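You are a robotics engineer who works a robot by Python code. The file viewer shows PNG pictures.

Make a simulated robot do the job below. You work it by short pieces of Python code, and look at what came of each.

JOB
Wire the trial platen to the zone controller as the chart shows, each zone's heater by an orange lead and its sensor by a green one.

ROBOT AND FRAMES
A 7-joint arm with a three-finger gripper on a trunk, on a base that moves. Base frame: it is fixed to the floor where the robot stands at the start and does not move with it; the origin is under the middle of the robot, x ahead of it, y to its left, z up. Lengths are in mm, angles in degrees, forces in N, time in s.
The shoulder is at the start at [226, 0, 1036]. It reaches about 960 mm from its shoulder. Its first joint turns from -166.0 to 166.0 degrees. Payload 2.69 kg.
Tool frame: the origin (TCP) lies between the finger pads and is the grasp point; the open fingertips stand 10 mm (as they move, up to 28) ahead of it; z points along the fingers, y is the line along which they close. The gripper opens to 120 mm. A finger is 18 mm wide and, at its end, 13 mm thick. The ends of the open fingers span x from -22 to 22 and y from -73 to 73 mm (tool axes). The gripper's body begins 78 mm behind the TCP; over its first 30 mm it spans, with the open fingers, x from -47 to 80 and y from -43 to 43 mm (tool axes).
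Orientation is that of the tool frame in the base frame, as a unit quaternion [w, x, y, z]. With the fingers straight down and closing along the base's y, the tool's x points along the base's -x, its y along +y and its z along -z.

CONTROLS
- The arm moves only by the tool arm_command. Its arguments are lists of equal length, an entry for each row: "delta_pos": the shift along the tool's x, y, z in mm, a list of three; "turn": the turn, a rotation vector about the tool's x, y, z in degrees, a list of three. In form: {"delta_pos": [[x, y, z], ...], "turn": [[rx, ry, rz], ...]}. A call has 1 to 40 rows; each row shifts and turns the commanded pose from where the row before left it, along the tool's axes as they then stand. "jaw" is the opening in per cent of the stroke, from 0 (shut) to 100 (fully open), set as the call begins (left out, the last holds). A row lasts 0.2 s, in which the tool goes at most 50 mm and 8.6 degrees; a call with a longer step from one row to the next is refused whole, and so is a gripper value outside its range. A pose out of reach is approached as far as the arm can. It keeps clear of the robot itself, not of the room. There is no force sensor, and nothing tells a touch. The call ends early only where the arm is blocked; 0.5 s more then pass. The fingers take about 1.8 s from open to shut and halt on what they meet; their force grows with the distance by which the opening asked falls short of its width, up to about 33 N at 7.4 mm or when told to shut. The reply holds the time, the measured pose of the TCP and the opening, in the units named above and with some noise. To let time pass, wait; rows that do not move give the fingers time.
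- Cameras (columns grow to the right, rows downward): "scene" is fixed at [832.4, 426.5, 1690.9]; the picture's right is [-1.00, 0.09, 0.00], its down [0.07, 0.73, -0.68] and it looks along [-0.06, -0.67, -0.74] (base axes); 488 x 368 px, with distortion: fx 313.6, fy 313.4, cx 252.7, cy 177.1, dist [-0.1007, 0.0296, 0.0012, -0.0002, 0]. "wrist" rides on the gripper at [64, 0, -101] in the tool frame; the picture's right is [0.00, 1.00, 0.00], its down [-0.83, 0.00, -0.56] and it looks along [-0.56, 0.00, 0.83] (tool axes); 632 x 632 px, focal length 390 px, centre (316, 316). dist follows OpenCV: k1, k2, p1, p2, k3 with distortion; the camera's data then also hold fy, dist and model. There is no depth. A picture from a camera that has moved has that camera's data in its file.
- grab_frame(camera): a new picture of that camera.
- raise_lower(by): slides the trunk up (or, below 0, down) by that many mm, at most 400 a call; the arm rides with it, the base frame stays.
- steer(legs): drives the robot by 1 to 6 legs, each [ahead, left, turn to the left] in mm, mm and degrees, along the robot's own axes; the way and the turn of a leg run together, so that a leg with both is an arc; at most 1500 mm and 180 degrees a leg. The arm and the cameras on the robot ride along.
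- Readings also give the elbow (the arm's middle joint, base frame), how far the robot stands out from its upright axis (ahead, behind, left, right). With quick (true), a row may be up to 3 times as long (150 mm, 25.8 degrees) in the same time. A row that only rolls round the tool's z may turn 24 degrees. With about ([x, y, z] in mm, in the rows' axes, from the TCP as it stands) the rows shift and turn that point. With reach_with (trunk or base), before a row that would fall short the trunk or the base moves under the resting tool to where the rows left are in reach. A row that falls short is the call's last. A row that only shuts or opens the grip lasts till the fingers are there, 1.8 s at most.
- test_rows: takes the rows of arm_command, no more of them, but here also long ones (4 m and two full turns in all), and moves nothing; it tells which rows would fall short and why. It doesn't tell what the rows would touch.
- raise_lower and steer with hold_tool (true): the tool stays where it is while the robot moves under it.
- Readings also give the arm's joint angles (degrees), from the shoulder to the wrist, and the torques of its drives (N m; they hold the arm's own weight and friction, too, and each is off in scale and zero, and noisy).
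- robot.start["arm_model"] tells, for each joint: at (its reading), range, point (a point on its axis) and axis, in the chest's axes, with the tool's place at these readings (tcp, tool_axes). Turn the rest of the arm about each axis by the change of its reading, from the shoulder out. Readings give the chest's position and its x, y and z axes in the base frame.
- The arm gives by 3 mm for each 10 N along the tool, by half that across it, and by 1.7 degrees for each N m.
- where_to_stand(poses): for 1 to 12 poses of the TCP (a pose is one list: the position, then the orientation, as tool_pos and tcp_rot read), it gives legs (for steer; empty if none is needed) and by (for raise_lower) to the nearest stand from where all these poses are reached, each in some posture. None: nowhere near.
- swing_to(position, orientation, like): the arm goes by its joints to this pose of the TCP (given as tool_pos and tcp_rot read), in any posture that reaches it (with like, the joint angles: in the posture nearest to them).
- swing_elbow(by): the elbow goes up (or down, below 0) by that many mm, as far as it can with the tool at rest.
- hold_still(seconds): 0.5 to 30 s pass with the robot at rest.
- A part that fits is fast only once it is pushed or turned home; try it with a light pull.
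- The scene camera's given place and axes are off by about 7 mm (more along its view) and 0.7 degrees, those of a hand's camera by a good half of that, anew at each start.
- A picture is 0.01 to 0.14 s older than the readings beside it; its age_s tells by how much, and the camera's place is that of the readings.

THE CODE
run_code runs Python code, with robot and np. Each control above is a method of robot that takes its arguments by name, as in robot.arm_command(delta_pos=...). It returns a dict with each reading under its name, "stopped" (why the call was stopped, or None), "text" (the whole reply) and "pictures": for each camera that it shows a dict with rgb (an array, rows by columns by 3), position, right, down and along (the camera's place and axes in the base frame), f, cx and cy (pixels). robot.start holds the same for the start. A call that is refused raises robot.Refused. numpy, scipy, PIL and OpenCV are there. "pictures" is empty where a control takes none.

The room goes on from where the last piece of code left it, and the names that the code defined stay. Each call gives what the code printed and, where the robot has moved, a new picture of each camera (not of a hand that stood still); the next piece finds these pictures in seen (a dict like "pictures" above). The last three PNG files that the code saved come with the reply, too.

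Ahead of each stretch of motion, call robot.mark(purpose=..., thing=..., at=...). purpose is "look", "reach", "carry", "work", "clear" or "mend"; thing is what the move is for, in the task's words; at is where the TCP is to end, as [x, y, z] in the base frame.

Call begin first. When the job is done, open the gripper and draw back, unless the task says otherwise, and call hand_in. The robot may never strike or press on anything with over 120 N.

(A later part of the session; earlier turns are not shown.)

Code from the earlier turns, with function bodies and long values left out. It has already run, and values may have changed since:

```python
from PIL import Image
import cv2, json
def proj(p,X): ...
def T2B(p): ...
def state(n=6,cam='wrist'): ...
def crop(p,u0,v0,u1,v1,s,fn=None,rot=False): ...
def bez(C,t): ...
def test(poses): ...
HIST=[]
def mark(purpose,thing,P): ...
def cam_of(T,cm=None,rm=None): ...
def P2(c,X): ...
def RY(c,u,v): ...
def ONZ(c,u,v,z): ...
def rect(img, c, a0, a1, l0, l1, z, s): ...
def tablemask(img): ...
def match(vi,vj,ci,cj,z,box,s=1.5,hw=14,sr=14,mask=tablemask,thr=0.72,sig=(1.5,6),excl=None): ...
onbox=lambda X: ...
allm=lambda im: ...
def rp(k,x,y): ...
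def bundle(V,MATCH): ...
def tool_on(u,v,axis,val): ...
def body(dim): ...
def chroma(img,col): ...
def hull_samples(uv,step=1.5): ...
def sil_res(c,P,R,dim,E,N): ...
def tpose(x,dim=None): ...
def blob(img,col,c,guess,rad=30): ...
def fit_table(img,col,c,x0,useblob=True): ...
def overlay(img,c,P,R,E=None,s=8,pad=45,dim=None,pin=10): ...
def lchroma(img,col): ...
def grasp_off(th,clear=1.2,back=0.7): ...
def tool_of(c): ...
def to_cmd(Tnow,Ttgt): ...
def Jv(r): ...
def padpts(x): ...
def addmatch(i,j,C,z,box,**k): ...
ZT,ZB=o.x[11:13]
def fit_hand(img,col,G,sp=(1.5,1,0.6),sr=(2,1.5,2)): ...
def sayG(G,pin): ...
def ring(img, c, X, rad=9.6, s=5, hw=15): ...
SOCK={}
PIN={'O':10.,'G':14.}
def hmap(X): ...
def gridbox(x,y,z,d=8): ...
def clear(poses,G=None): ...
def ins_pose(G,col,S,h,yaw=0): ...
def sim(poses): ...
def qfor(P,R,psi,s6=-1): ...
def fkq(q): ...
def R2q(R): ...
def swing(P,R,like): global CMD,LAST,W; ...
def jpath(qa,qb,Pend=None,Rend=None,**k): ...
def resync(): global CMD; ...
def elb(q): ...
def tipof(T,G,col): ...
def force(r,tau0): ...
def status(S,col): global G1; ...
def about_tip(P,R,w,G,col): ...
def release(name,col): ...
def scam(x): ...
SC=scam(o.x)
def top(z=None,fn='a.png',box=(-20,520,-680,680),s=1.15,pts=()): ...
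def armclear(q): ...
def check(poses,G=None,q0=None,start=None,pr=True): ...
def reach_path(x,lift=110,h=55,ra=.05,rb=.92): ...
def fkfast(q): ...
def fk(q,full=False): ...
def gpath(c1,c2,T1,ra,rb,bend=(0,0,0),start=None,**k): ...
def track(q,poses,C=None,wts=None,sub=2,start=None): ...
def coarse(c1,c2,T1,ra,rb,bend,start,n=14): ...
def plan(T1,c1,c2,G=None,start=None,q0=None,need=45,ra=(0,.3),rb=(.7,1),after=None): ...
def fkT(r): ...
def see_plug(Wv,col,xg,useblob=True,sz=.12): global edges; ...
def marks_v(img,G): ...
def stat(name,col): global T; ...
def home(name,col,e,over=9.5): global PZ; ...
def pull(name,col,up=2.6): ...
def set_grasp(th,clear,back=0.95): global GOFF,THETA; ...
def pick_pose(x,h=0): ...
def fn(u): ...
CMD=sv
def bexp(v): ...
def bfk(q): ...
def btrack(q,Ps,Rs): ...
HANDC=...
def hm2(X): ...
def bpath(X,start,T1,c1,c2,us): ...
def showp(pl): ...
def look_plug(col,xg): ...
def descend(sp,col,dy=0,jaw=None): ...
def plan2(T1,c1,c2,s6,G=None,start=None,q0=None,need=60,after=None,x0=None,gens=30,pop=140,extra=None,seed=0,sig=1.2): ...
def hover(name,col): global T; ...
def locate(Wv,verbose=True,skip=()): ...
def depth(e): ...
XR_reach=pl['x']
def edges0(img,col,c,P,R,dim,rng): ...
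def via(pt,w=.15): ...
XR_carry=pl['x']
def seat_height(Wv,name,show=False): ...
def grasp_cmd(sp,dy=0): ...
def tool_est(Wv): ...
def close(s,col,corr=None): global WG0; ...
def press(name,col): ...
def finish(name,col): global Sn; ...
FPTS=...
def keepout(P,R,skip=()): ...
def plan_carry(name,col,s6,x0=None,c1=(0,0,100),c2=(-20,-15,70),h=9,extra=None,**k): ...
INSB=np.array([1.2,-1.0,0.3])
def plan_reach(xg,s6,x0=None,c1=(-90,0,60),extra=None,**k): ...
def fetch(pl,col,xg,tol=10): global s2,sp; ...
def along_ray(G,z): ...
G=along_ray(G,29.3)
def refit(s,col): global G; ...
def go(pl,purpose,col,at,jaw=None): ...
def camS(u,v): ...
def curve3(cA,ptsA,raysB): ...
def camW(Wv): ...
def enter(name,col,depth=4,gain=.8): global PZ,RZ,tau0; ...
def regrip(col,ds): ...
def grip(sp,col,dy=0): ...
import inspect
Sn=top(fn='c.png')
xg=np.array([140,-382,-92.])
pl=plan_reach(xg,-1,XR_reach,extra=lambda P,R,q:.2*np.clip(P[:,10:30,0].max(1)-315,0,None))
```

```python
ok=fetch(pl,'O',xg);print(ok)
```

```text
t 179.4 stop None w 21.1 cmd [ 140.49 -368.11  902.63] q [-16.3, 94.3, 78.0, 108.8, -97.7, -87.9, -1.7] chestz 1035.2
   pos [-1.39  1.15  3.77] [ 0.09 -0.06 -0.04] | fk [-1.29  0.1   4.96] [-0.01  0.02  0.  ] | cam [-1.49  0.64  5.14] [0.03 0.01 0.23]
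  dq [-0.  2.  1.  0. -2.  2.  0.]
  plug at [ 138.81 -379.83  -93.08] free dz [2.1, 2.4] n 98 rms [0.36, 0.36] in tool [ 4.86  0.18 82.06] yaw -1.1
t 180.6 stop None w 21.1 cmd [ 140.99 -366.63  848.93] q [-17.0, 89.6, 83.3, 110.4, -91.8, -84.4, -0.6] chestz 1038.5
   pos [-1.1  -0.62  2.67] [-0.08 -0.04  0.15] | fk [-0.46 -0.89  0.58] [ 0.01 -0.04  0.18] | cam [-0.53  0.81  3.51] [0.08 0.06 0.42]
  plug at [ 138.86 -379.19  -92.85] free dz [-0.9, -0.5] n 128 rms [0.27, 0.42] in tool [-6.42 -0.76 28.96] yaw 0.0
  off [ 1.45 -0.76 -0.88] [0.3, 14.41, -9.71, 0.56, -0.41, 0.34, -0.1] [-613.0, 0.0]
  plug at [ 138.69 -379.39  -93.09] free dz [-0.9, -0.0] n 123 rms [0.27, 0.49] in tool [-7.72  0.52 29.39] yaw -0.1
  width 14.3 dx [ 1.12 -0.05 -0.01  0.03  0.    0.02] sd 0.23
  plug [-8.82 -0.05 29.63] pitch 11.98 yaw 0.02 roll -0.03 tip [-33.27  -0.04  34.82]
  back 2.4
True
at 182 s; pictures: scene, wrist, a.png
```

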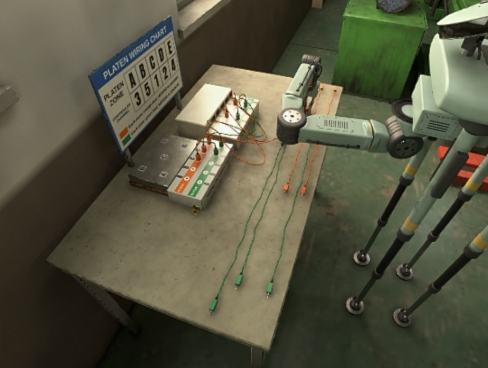

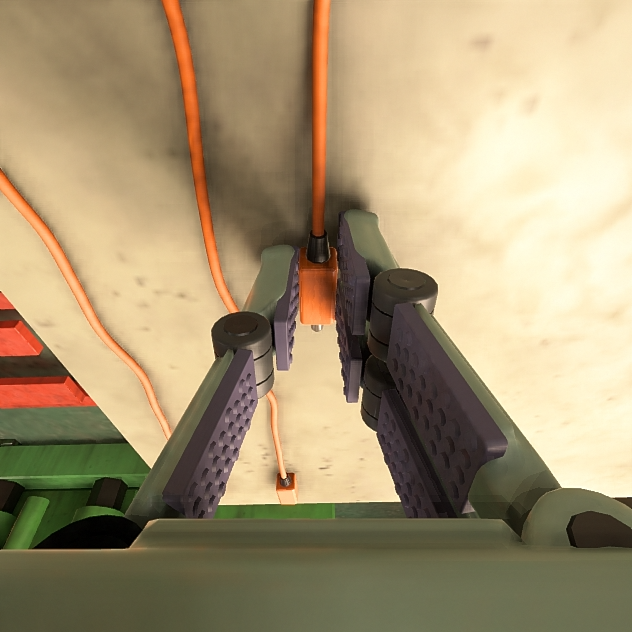

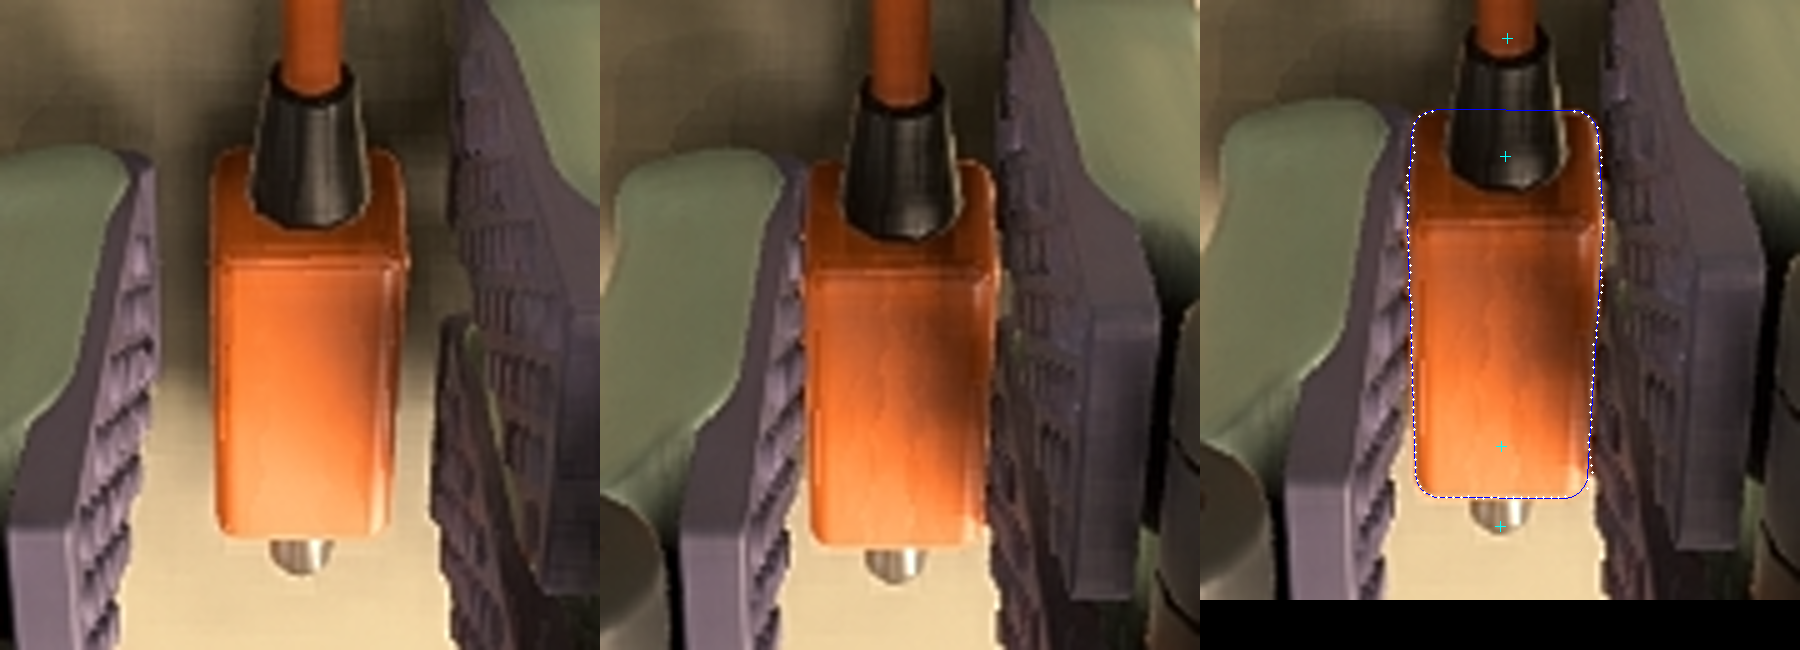

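```python
Sn=top(fn='c.png');im=crop(Sn,185,85,285,175,12)
for n in ['o1','g1','o3','g3','o5','g5','gC']:
    u,v=np.ravel(proj(SC,T2B(SOCK[n])))[:2];cv2.circle(im,(int((u-185+.5)*12),int((v-85+.5)*12)),14,(0,0,255),2)
Image.fromarray(im).save('b.png')
print(len(HIST));
for i,h in enumerate(HIST):
    if h[2] is not None and h[1][0][0]>250 and h[1][0][1]<60: print(i,h[0]['t'],h[1][0].round())
```

```text
106
5 19.7 [410.  50. 942.]
6 24.3 [ 410.   50. 1042.]
7 25.8 [410.  50. 942.]
8 26.6 [412.  48. 918.]
9 27.2 [412.  50. 918.]
10 28.5 [411.  50. 906.]
11 29.6 [412.  50. 900.]
12 29.9 [412.  50. 897.]
13 30.6 [411.  50. 910.]
15 32.6 [356.  50. 938.]
16 36.8 [ 314. -420.  908.]
17 38.4 [ 313. -420.  850.]
18 38.9 [ 314. -421.  850.]
19 39.9 [ 314. -421.  850.]
20 44.4 [ 412. -222.  926.]
21 45.5 [ 412. -224.  913.]
22 46.5 [ 413. -224.  898.]
23 47.3 [ 412. -224.  909.]
25 49.2 [ 357. -224.  937.]
30 63.0 [360.  49. 928.]
31 64.3 [361.  49. 914.]
32 65.5 [362.  49. 895.]
33 66.1 [361.  49. 907.]
35 68.2 [306.  49. 935.]
36 72.2 [ 285. -490.  903.]
37 73.4 [ 286. -489.  853.]
38 74.4 [ 286. -489.  853.]
39 78.4 [ 361. -223.  929.]
40 79.5 [ 363. -223.  916.]
41 80.8 [ 364. -223.  897.]
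42 81.4 [ 363. -223.  909.]
44 83.4 [ 308. -223.  937.]
45 84.7 [ 363. -223.  909.]
47 85.9 [ 363. -223.  908.]
48 86.7 [ 364. -223.  899.]
49 87.3 [ 363. -223.  911.]
51 89.3 [ 308. -223.  939.]
52 93.6 [ 252. -159.  904.]
53 94.7 [ 253. -159.  853.]
54 95.5 [ 253. -159.  853.]
55 99.5 [ 410. -127.  925.]
56 100.6 [ 410. -127.  913.]
57 101.7 [ 411. -127.  898.]
58 102.4 [ 410. -127.  910.]
60 104.2 [ 355. -127.  938.]
74 131.4 [ 363. -127.  930.]
75 132.7 [ 363. -127.  917.]
76 133.9 [ 364. -127.  898.]
77 134.6 [ 363. -127.  910.]
79 136.6 [ 308. -127.  938.]
at 182 s; pictures: c.png, b.png
```

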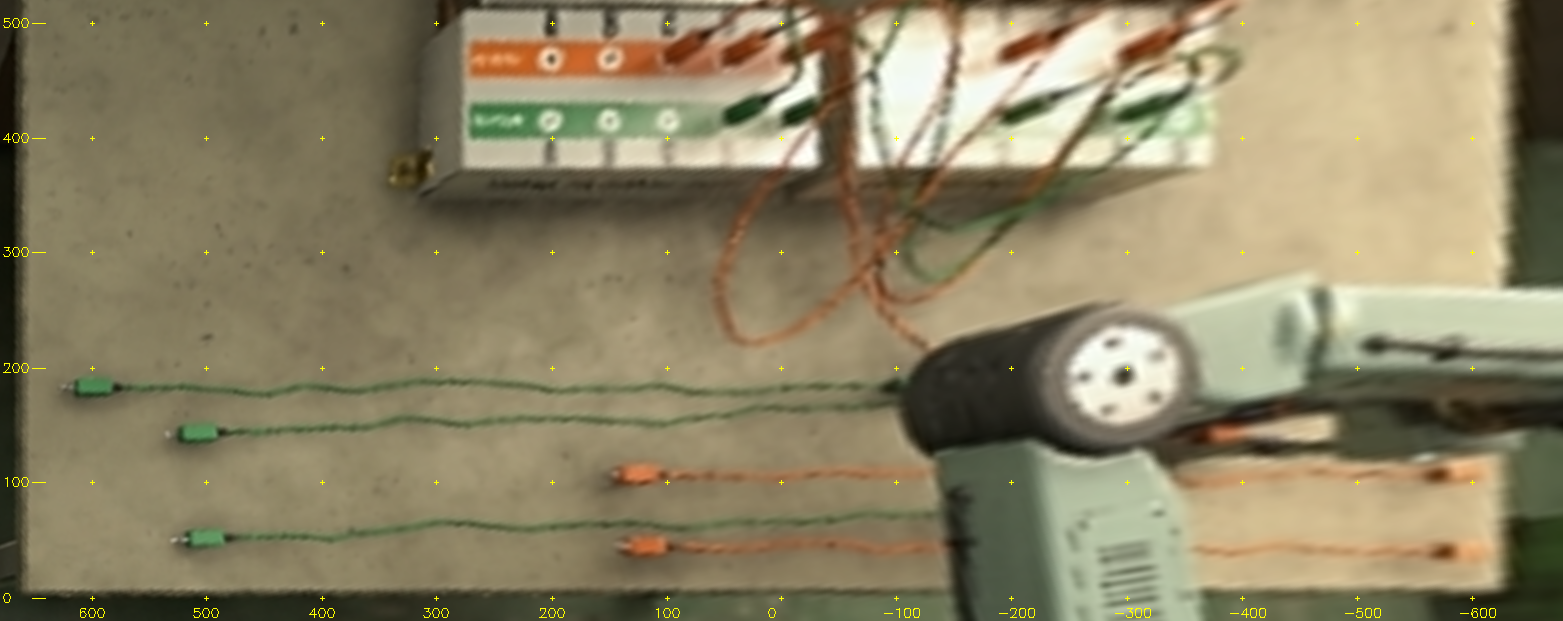

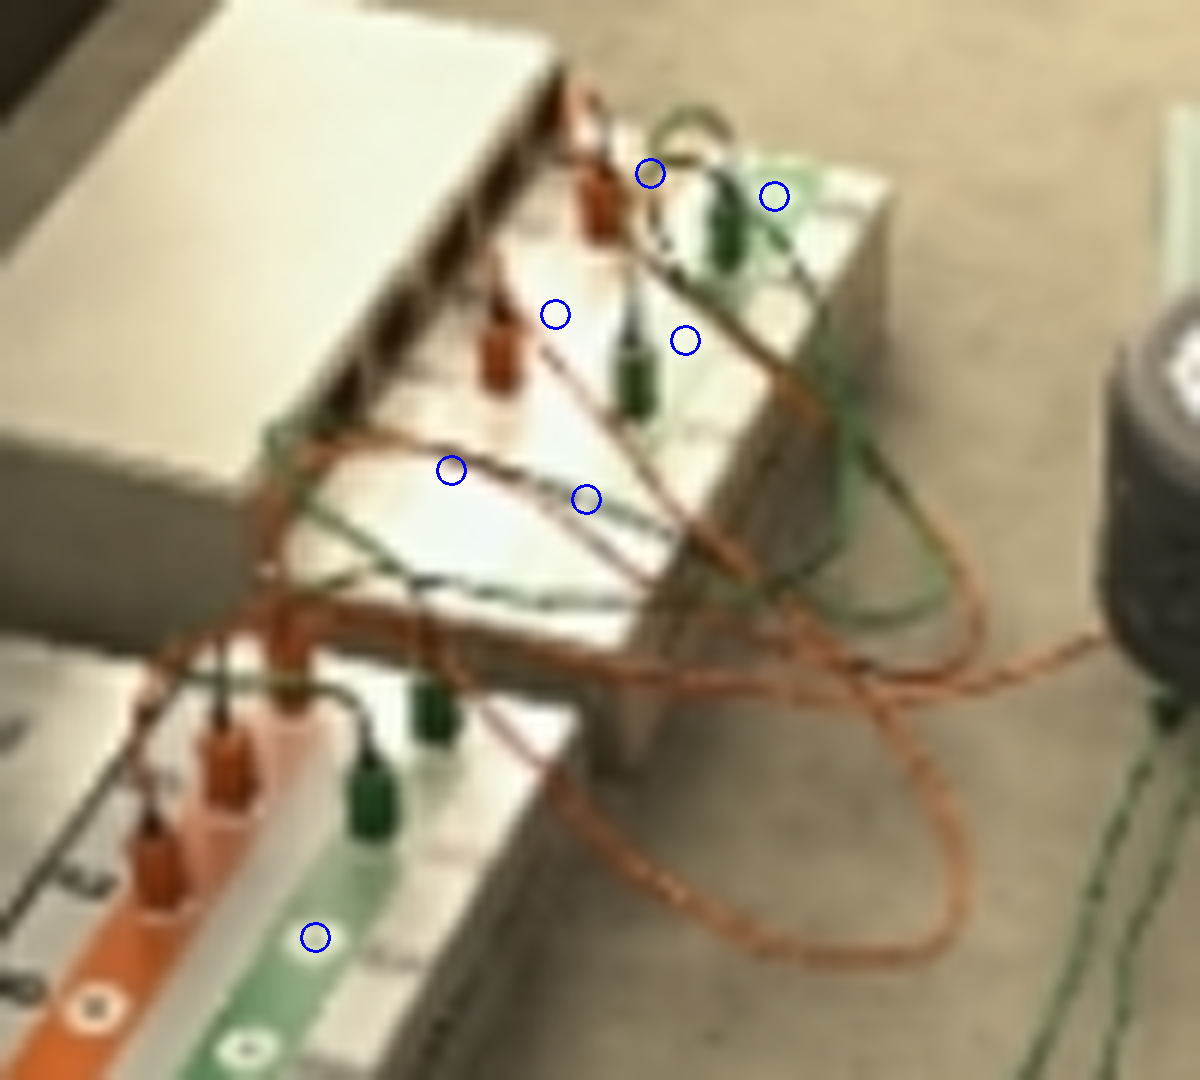

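```python
Image.fromarray(cv2.resize(HIST[79][2]['rgb'],None,fx=1.7,fy=1.7,interpolation=cv2.INTER_CUBIC)).save('a.png')
Image.fromarray(cv2.resize(HIST[74][2]['rgb'],None,fx=1.7,fy=1.7,interpolation=cv2.INTER_CUBIC)).save('b.png')
print(HANDC,FPTS,INSB,sep='\n')
```

```text
[[ -22.   -22.   -15. ]
 [ -22.   -22.    28. ]
 [  22.   -22.   -15. ]
 [  22.   -22.    28. ]
 [ -22.    22.   -15. ]
 [ -22.    22.    28. ]
 [  22.    22.   -15. ]
 [  22.    22.    28. ]
 [ -23.   -33.   -78. ]
 [ -23.   -33.   -25. ]
 [  23.   -33.   -78. ]
 [  23.   -33.   -25. ]
 [ -23.    33.   -78. ]
 [ -23.    33.   -25. ]
 [  23.    33.   -78. ]
 [  23.    33.   -25. ]
 [ -47.   -43.  -135. ]
 [ -47.   -43.   -78. ]
 [  16.5  -43.  -135. ]
 [  16.5  -43.   -78. ]
 [  80.   -43.  -135. ]
 [  80.   -43.   -78. ]
 [ -47.     0.  -135. ]
 [ -47.     0.   -78. ]
 [  16.5    0.  -135. ]
 [  16.5    0.   -78. ]
 [  80.     0.  -135. ]
 [  80.     0.   -78. ]
 [ -47.    43.  -135. ]
 [ -47.    43.   -78. ]
 [  16.5   43.  -135. ]
 [  16.5   43.   -78. ]
 [  80.    43.  -135. ]
 [  80.    43.   -78. ]
 [ -50.   -50.  -285. ]
 [ -50.   -50.  -170. ]
 [  50.   -50.  -285. ]
 [  50.   -50.  -170. ]
 [ -50.    50.  -285. ]
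 [ -50.    50.  -170. ]
 [  50.    50.  -285. ]
 [  50.    50.  -170. ]]
[[-22  -8  30]
 [-22 -20  28]
 [-22 -21  10]
 [-22 -23  -8]
 [-22 -27 -25]
 [-22 -30 -42]
 [-22 -34 -60]
 [-22 -43 -80]
 [-22   8  30]
 [-22  20  28]
 [-22  21  10]
 [-22  23  -8]
 [-22  27 -25]
 [-22  30 -42]
 [-22  34 -60]
 [-22  43 -80]
 [  0  -8  30]
 [  0 -20  28]
 [  0 -21  10]
 [  0 -23  -8]
 [  0 -27 -25]
 [  0 -30 -42]
 [  0 -34 -60]
 [  0 -43 -80]
 [  0   8  30]
 [  0  20  28]
 [  0  21  10]
 [  0  23  -8]
 [  0  27 -25]
 [  0  30 -42]
 [  0  34 -60]
 [  0  43 -80]
 [ 22  -8  30]
 [ 22 -20  28]
 [ 22 -21  10]
 [ 22 -23  -8]
 [ 22 -27 -25]
 [ 22 -30 -42]
 [ 22 -34 -60]
 [ 22 -43 -80]
 [ 22   8  30]
 [ 22  20  28]
 [ 22  21  10]
 [ 22  23  -8]
 [ 22  27 -25]
 [ 22  30 -42]
 [ 22  34 -60]
 [ 22  43 -80]
 [-36   0  35]
 [-20   0  38]
 [  0   0  38]]
[ 1.2 -1.   0.3]
at 182 s; pictures: a.png, b.png
```

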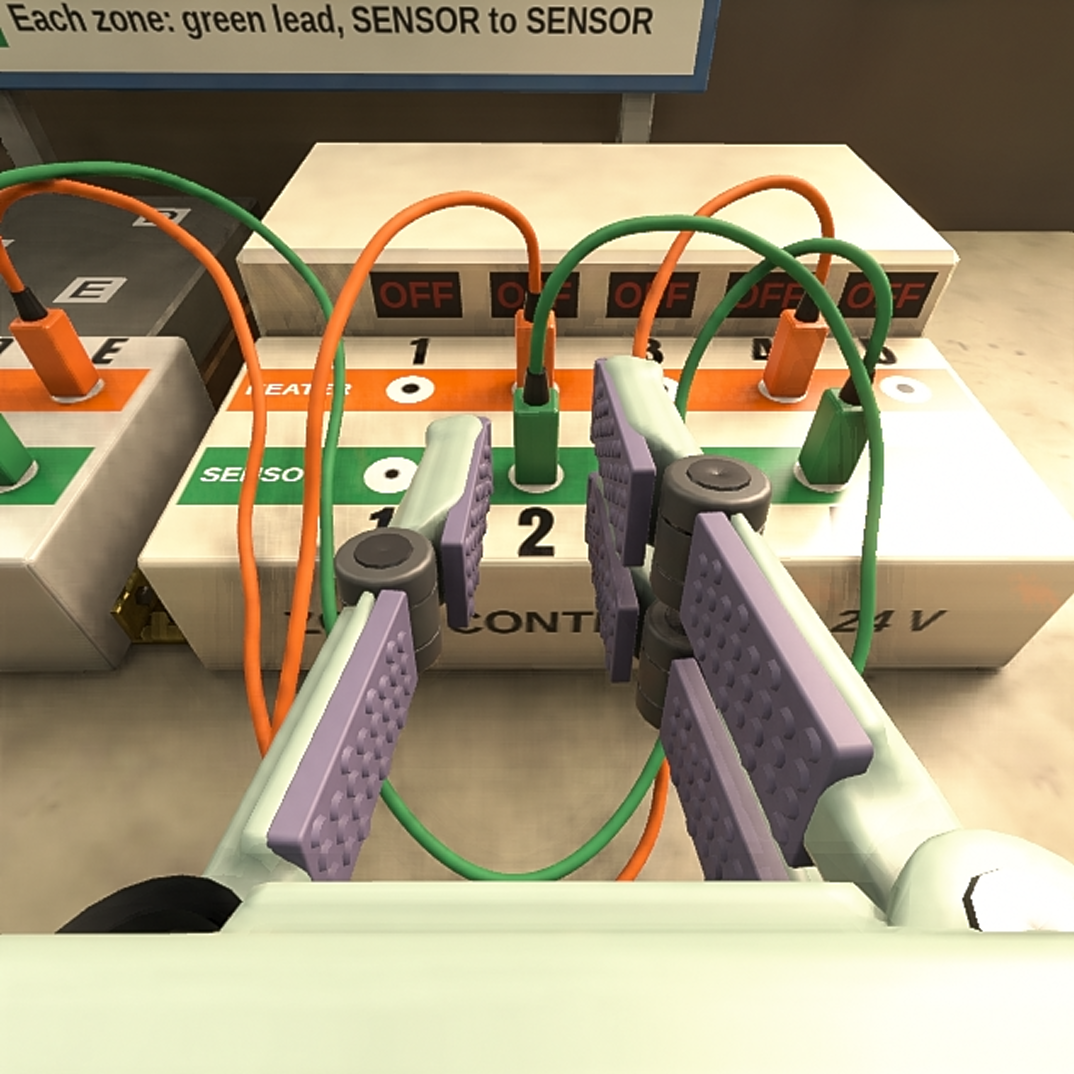

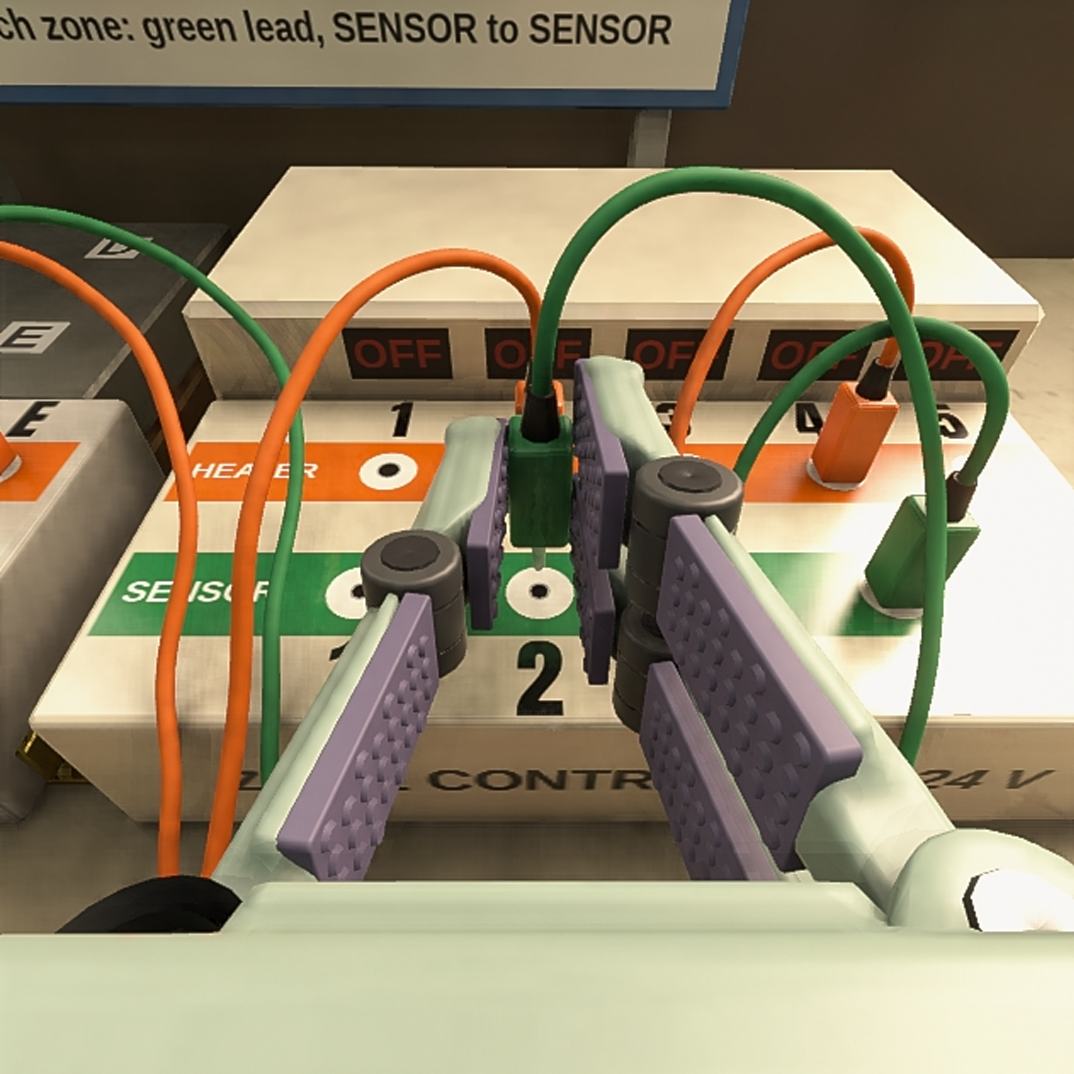

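```python
def plan_gate(name,col,s6,x0=None,gate=(-105,-15,5),mid=(-35,-11,1),c1=(0,0,100),c2=(-60,-25,28),h=9,extra=None,vt=30,**k):
    Ti=ins_pose(G,col,SOCK[name],h);Ti=(Ti[0]+INSB,Ti[1]);Tg=(Ti[0]+gate,Ti[1]);c1=np.array(c1,float);c2=np.array(c2,float)
    ex=lambda P,R,q:.6*np.clip(17-keepout(P[:,20:],R[:,20:]),0,None)+(extra(P,R,q) if extra else 0)
    st=tuple(CMD);pl=plan2(Tg,c1,c2,s6,G,after=Ti[0]-[0,0,h+PIN[col]+8],x0=x0,sig=.8 if x0 is not None else 1.2,extra=ex,**{'need':30,**k})
    Pf,Rf=bpath(pl['x'][None],st,Tg,c1,c2,np.linspace(0,1,1501));Pf=Pf[0];Rf=Rf[0]
    ct=[Tg[0],Tg[0]-c2/np.linalg.norm(c2)*22,Ti[0]+mid,Ti[0]];Pt=np.array([bez(ct,u) for u in np.linspace(0,1,501)[1:]])
    Pa=np.vstack([Pf,Pt]);Ra=np.concatenate([Rf,np.tile(Ti[1],(500,1,1))])
    d=np.r_[np.cumsum(np.linalg.norm(np.diff(Pa,axis=0),axis=1)[::-1])[::-1],0];vm=np.interp(d,[0,110,220],[vt*.8,vt,42])[1:]
    dR=np.degrees(np.arccos(np.clip(((Ra[1:]*Ra[:-1]).sum((1,2))-1)/2,-1,1)))
    c=np.r_[0,np.cumsum(np.maximum(np.linalg.norm(np.diff(Pa,axis=0),axis=1)/vm,dR/8.2)+1e-6)];n=int(np.ceil(c[-1]))
    while True:
        kk=np.arange(n)+.5;w=np.minimum(1,np.minimum(kk,n-kk)/2.2)
        if w.sum()>=c[-1]: break
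        n+=1
    idx=np.round(np.interp(np.cumsum(w)/w.sum()*c[-1],c,np.arange(len(c)))).astype(int);idx[-1]=len(c)-1
    p=[(Pa[i],Ra[i]) for i in idx];qs,ac,mg=check(p,G)
    pl.update(path=p,qs=qs,T=Ti,ok=pl['ok'] and qs[-1,5]*s6>0 and mg>2 and ac>30)
    print('keepout %.0f'%keepout(np.array([[x[0] for x in p]]),np.array([[x[1] for x in p]]))[0])
    print('tip',[tuple((tipof(x,G,col)-[0,0,ZB]).round().astype(int).tolist()) for x in p[-12:]]);return pl
pl=plan_gate('o1','O',-1,x0=XR_carry,extra=lambda P,R,q:.2*np.clip(np.where(P[...,1]<-135,P[...,0],0).max(1)-265,0,None));showp(pl);print(pl['ok'])
```

```text
cost 23.0 [-0.9 -1.4  1.4  1.7 -0.5 -1.3  1.5  0.1 -0.2 -0.4 -0.6  1.3  0.4]
rows 18 hand [6, 25, 38, 46, 53, 60, 65, 68, 69, 69, 70, 70, 71, 72, 73, 75, 74, 70] arm 82 margin 5 minq6 80 maxstep 11 end [-52. 110. 109. 140.  -7. -80.  64.] elbz 1147
robust [(1, 5, 81), (1, 5, 81), (1, 5, 81)] nv [-0.07  0.58  0.4  -0.   -0.4   0.58  0.02]
rows 22 hand [6, 25, 38, 46, 54, 60, 65, 68, 69, 69, 70, 70, 71, 72, 74, 75, 69, 5, 4, 5, 5, 5] arm 76 margin 5 minq6 65 maxstep 12 end [-49. 108. 111. 121.  -7. -65.  66.] elbz 1134
keepout 19
tip [(269, -149, 13), (278, -138, 13), (287, -128, 15), (296, -119, 16), (306, -111, 17), (317, -103, 19), (339, -92, 13), (366, -89, 9), (393, -87, 9), (418, -84, 9), (434, -80, 9), (439, -79, 9)]
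[[ -17   90   82  111  -93  -85    0  141 -364  859  -93  -78]
 [ -18   93   81  110  -94  -88    4  149 -350  879  -82  -80]
 [ -20   96   80  111  -94  -91   11  163 -327  894  -54  -82]
 [ -22   98   80  112  -93  -93   18  178 -302  905  -23  -81]
 [ -25  100   80  113  -91  -95   27  194 -272  914   -4  -79]
 [ -29  101   80  115  -89  -95   37  213 -238  922    5  -75]
 [ -34  102   79  116  -87  -95   46  230 -206  928    9  -71]
 [ -37  103   80  119  -82  -94   53  244 -180  932   11  -66]
 [ -41  104   81  123  -77  -92   57  253 -162  935   11  -60]
 [ -43  105   82  126  -71  -90   60  261 -149  937   10  -54]
 [ -45  106   84  130  -63  -88   62  267 -138  938    9  -47]
 [ -47  107   87  134  -56  -86   63  271 -129  939    8  -41]
 [ -49  108   90  137  -47  -85   64  276 -122  940    7  -34]
 [ -50  109   95  140  -37  -84   64  281 -115  940    5  -28]
 [ -51  110  100  141  -26  -83   64  285 -109  940    3  -21]
 [ -52  110  105  142  -14  -82   64  292 -103  938    1  -15]
 [ -53  109  110  139   -7  -79   64  312  -92  931    0  -12]
 [ -52  109  110  134   -6  -75   65  339  -89  928    0  -12]
 [ -51  108  110  130   -6  -72   65  366  -87  927    0  -12]
 [ -50  108  110  125   -7  -68   66  391  -84  928    0  -12]
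 [ -49  108  111  122   -7  -66   66  407  -80  928    0  -12]
 [ -49  108  111  121   -7  -65   66  412  -79  928    0  -12]]
True
at 182 s; pictures: none, as the robot has not moved
```

```python
XR_gate=pl['x']
if go(pl,'carry','O',pl['T'][0]): e=hover('o1','O')
```

```text
t 186.7 stop None w 14.3 cmd [412.11 -78.86 927.76] q [-50.4, 104.1, 108.1, 121.7, -6.2, -65.6, 70.5] chestz 1038.0
   pos [-1.71 -0.61  1.14] [ 0.13 -0.15 -0.23] | fk [-1.12 -0.36  1.04] [ 0.11 -0.14 -0.25] | cam [-2.86  0.57  1.38] [-0.1  -0.08 -0.04]
  dq [-2. -4. -3.  0.  1. -0.  4.]
  locate [ 0.41 -0.21  0.33 -0.   -0.01 -0.03] [('o1', 81), ('g1', 90)] maxres 0.09
  tip-socket [-1.83 -0.69  9.88] axis [ 0.  0. -1.] slip px [-5.75 -1.06]
at 187 s; pictures: scene, wrist, a.png
```

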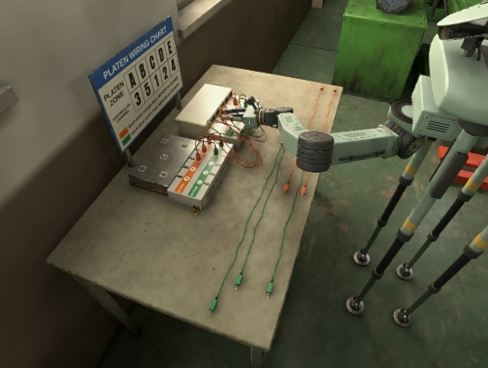

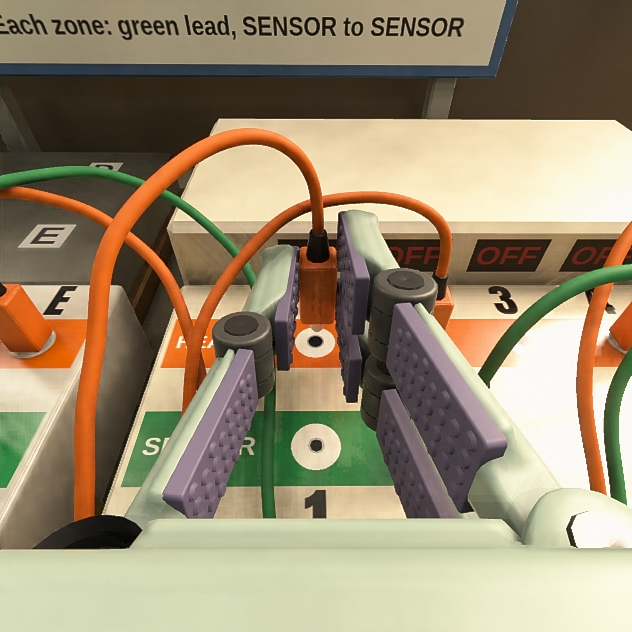

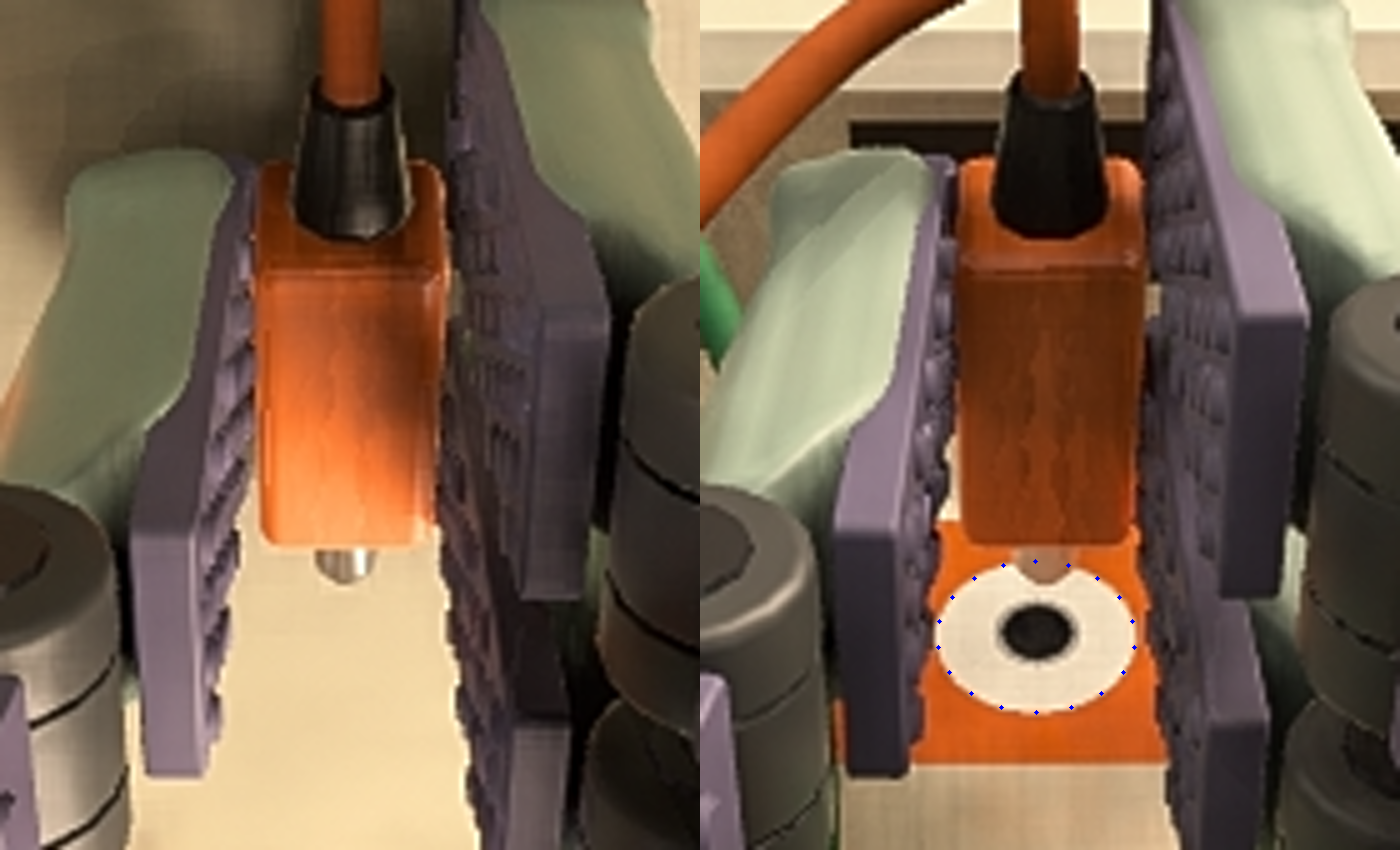

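```python
finish('o1','O')
```

```text
tip-socket [ 0.68 -0.07 -2.33] rings 1 F [ 1.67 -1.12  1.77] slip px [-5.75 -0.16] axis [-0. -0. -1.]
  tip-socket [  0.74  -0.22 -10.45] rings 1 F [ 1.59 -1.12 14.12] slip px [-5.75 -0.82] axis [-0. -0. -1.]
  depth -9.82
  tip-socket [  0.27  -0.13 -10.02] rings 1 F [ 8.21 -2.84 -8.36] slip px [-5.74 -0.69] axis [-0.01 -0.01 -1.  ]
HOLDS depth -9.79
t 191.5 stop None w 21.0 cmd [358.65 -78.27 938.94] q [-54.4, 106.0, 106.5, 132.0, -7.2, -71.6, 69.7] chestz 1037.8
   pos [-3.01  0.56  2.36] [ 0.01 -0.16 -0.05] | fk [-2.55 -1.14 -1.  ] [-0.03  0.06 -0.09] | cam [-2.65 -1.17  2.61] [-0.17 -0.02 -0.04]
gap [ 0.29 -0.05]
at 192 s; pictures: scene, wrist, a.png, c.png, b.png
```

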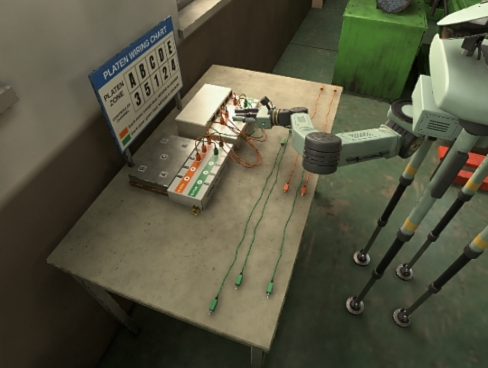

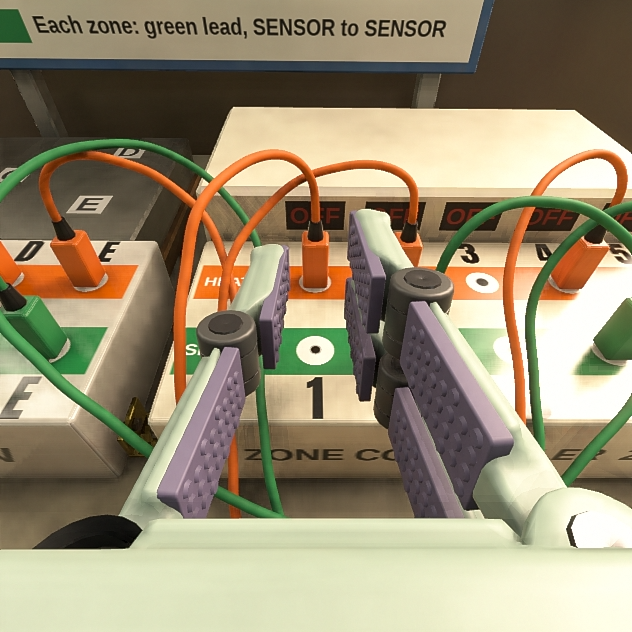

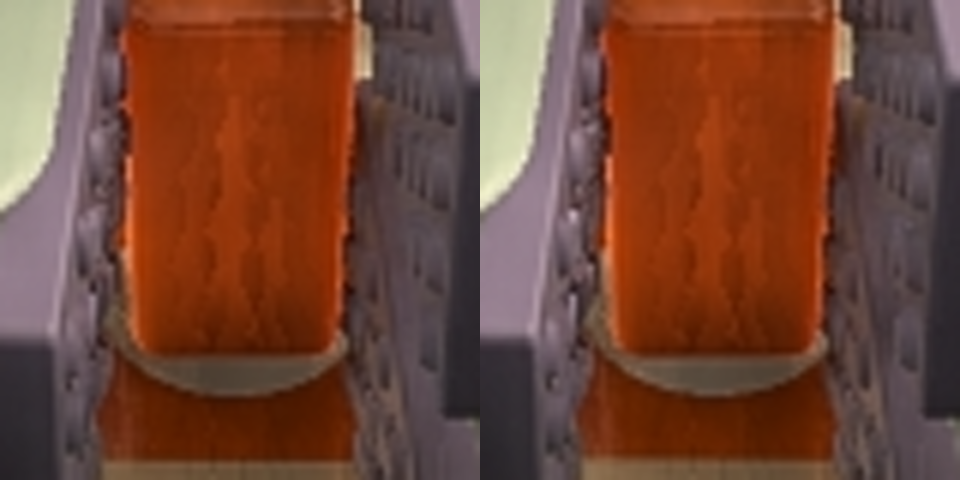

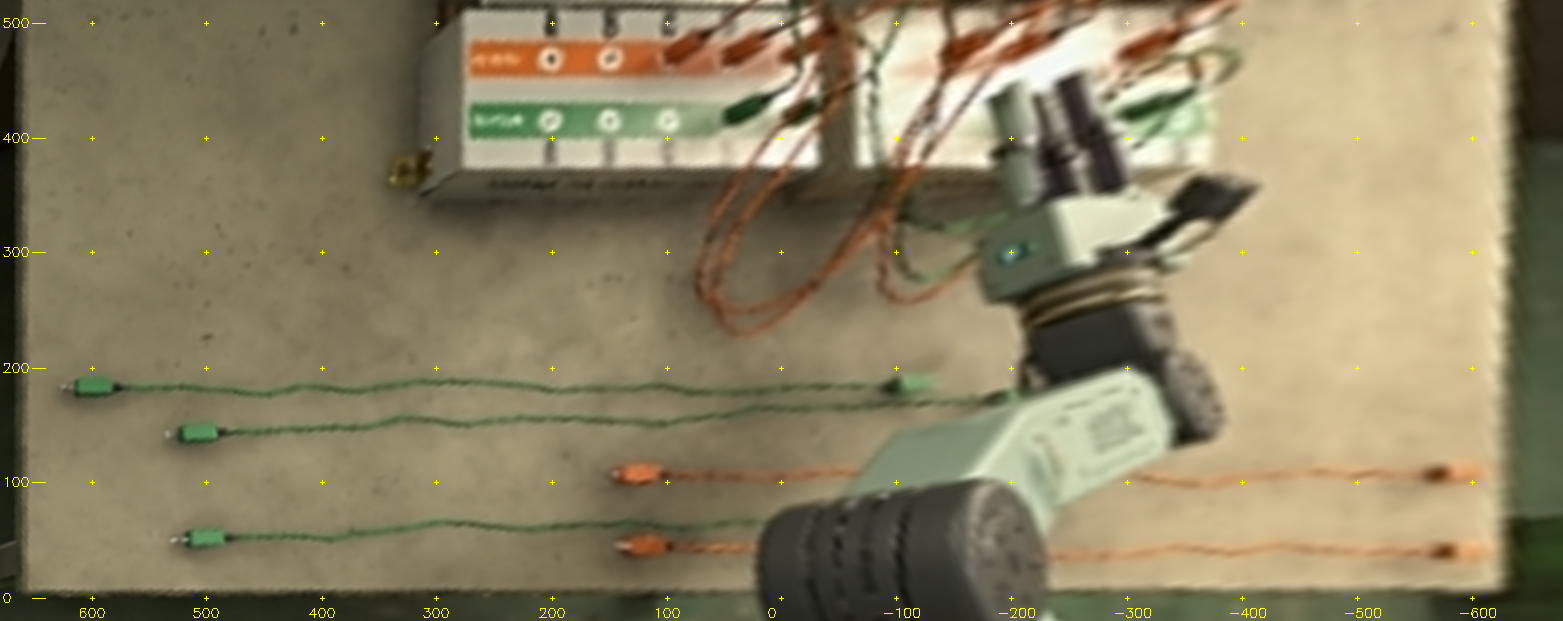

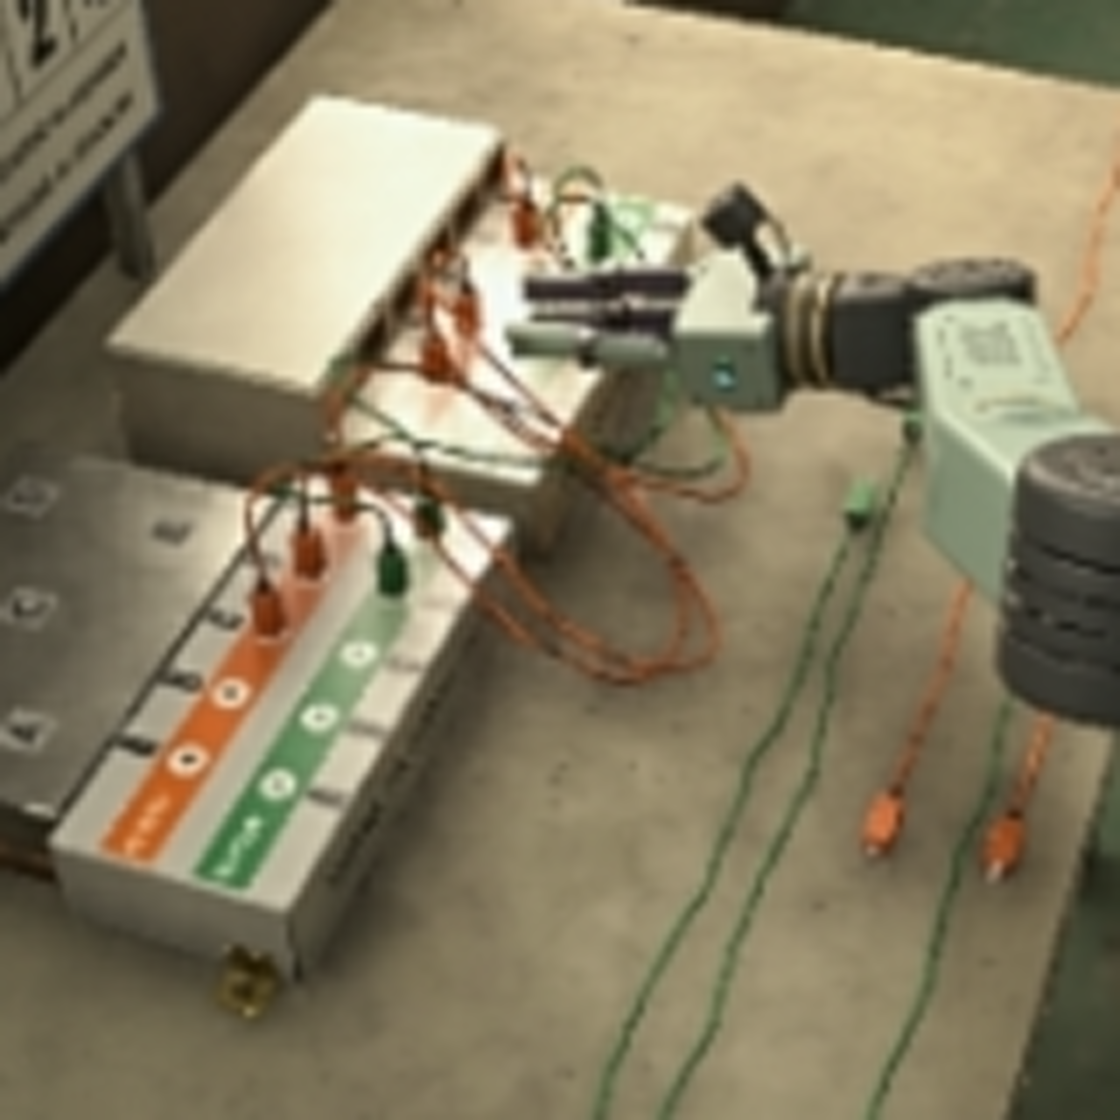

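```python
set_grasp(9,3.9,1.5);xg=np.array([186,-110,-89.])
pl=plan_reach(xg,-1,XR_reach,c1=(-90,0,50));showp(pl);print(pl['ok'])
```

```text
grasp 9 [-8.07  0.   29.92]
cost 17.3 [-1.1 -0.8  1.3  0.1 -1.1 -1.6  0.9 -0.8  1.1  0.7  0.1 -0.3 -0.4]
rows 18 hand [36, 39, 41, 56, 66, 71, 91, 90, 89, 88, 86, 85, 84, 84, 81, 75, 63, 54] arm 94 margin 12 minq6 72 maxstep 10 end [ -55.   91.   75.  120. -102.  -94.   23.] elbz 1055
robust [(1, 4, 71), (1, 11, 93), (1, 10, 93)] nv [ 0.19  0.62  0.34 -0.   -0.07  0.08 -0.67]
[[ -55  107  106  133   -9  -72   70  351  -78  943    0  -13]
 [ -55  107  102  135  -16  -74   69  338  -78  948    2  -16]
 [ -55  108   98  135  -26  -77   68  329  -79  950    5  -21]
 [ -54  108   94  134  -36  -79   68  322  -79  951    7  -27]
 [ -54  107   90  132  -45  -81   67  316  -79  951   10  -33]
 [ -53  107   87  130  -53  -83   66  311  -80  951   12  -38]
 [ -52  106   84  127  -60  -85   64  305  -81  950   13  -44]
 [ -51  105   82  124  -67  -87   63  299  -81  949   15  -50]
 [ -50  104   80  122  -73  -89   60  291  -82  948   15  -56]
 [ -50  103   79  120  -78  -91   57  281  -84  946   16  -61]
 [ -50  102   77  119  -83  -93   53  268  -86  943   15  -67]
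 [ -50  100   76  119  -87  -95   47  251  -88  940   13  -71]
 [ -51   99   75  119  -91  -96   41  235  -91  937    9  -76]
 [ -52   98   74  118  -95  -96   36  221  -92  934   -2  -80]
 [ -52   96   73  118  -99  -96   31  209  -94  931  -29  -83]
 [ -54   94   73  118 -102  -96   26  198  -96  925  -71  -83]
 [ -55   92   74  119 -103  -94   23  187  -97  912  -89  -81]
 [ -55   91   75  120 -102  -94   23  186  -97  903  -89  -81]]
True
at 192 s; pictures: none, as the robot has not moved
```

```python
ok=fetch(pl,'G',xg);print(ok)
```

```text
t 195.5 stop None w 21.0 cmd [185.78 -97.35 903.37] q [-55.3, 91.9, 75.5, 119.8, -102.6, -93.2, 23.0] chestz 1037.4
   pos [-0.27 -1.53 -0.17] [-0.03  0.01 -0.24] | fk [-0.5  -1.06 -0.68] [-0.11 -0.01 -0.19] | cam [-0.66  0.72  1.73] [-0.11  0.08  0.06]
  dq [-0.  0.  0.  0. -0.  1.  0.]
  plug at [ 185.18 -111.28  -89.22] free dz [-0.4, -1.9] n 109 rms [0.17, 0.66] in tool [-0.78 -0.22 79.75] yaw -0.1
t 196.7 stop None w 21.0 cmd [185.57 -98.2  853.05] q [-56.2, 88.5, 81.4, 121.7, -96.9, -89.9, 23.3] chestz 1037.9
   pos [-2.15 -0.42  2.55] [ 0.04  0.06 -0.16] | fk [-1.76  0.12 -0.29] [-0.05  0.1  -0.17] | cam [-2.79  1.29  2.96] [-0.2   0.09  0.09]
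  plug at [ 183.75 -111.96  -89.12] free dz [-1.0, -2.8] n 111 rms [0.25, 0.69] in tool [-9.3   0.25 32.09] yaw 0.1
  off [-1.22  0.25  2.16] [0.23, 12.82, -10.25, -0.01, -0.01, 0.49, -0.05] [-613.0, 0.0]
  plug at [ 184.96 -111.87  -88.99] free dz [-0.2, -0.2] n 117 rms [0.24, 0.59] in tool [-8.17  0.06 30.5 ] yaw 0.2
  width 14.3 dx [ 0.03  0.13  0.15  0.09 -0.    0.53] sd 0.24
  plug [-8.23  0.13 30.35] pitch 8.95 yaw 0.53 roll -0.09 tip [-36.87   0.4   34.87]
  back 1.7
True
at 198 s; pictures: scene, wrist, a.png
```

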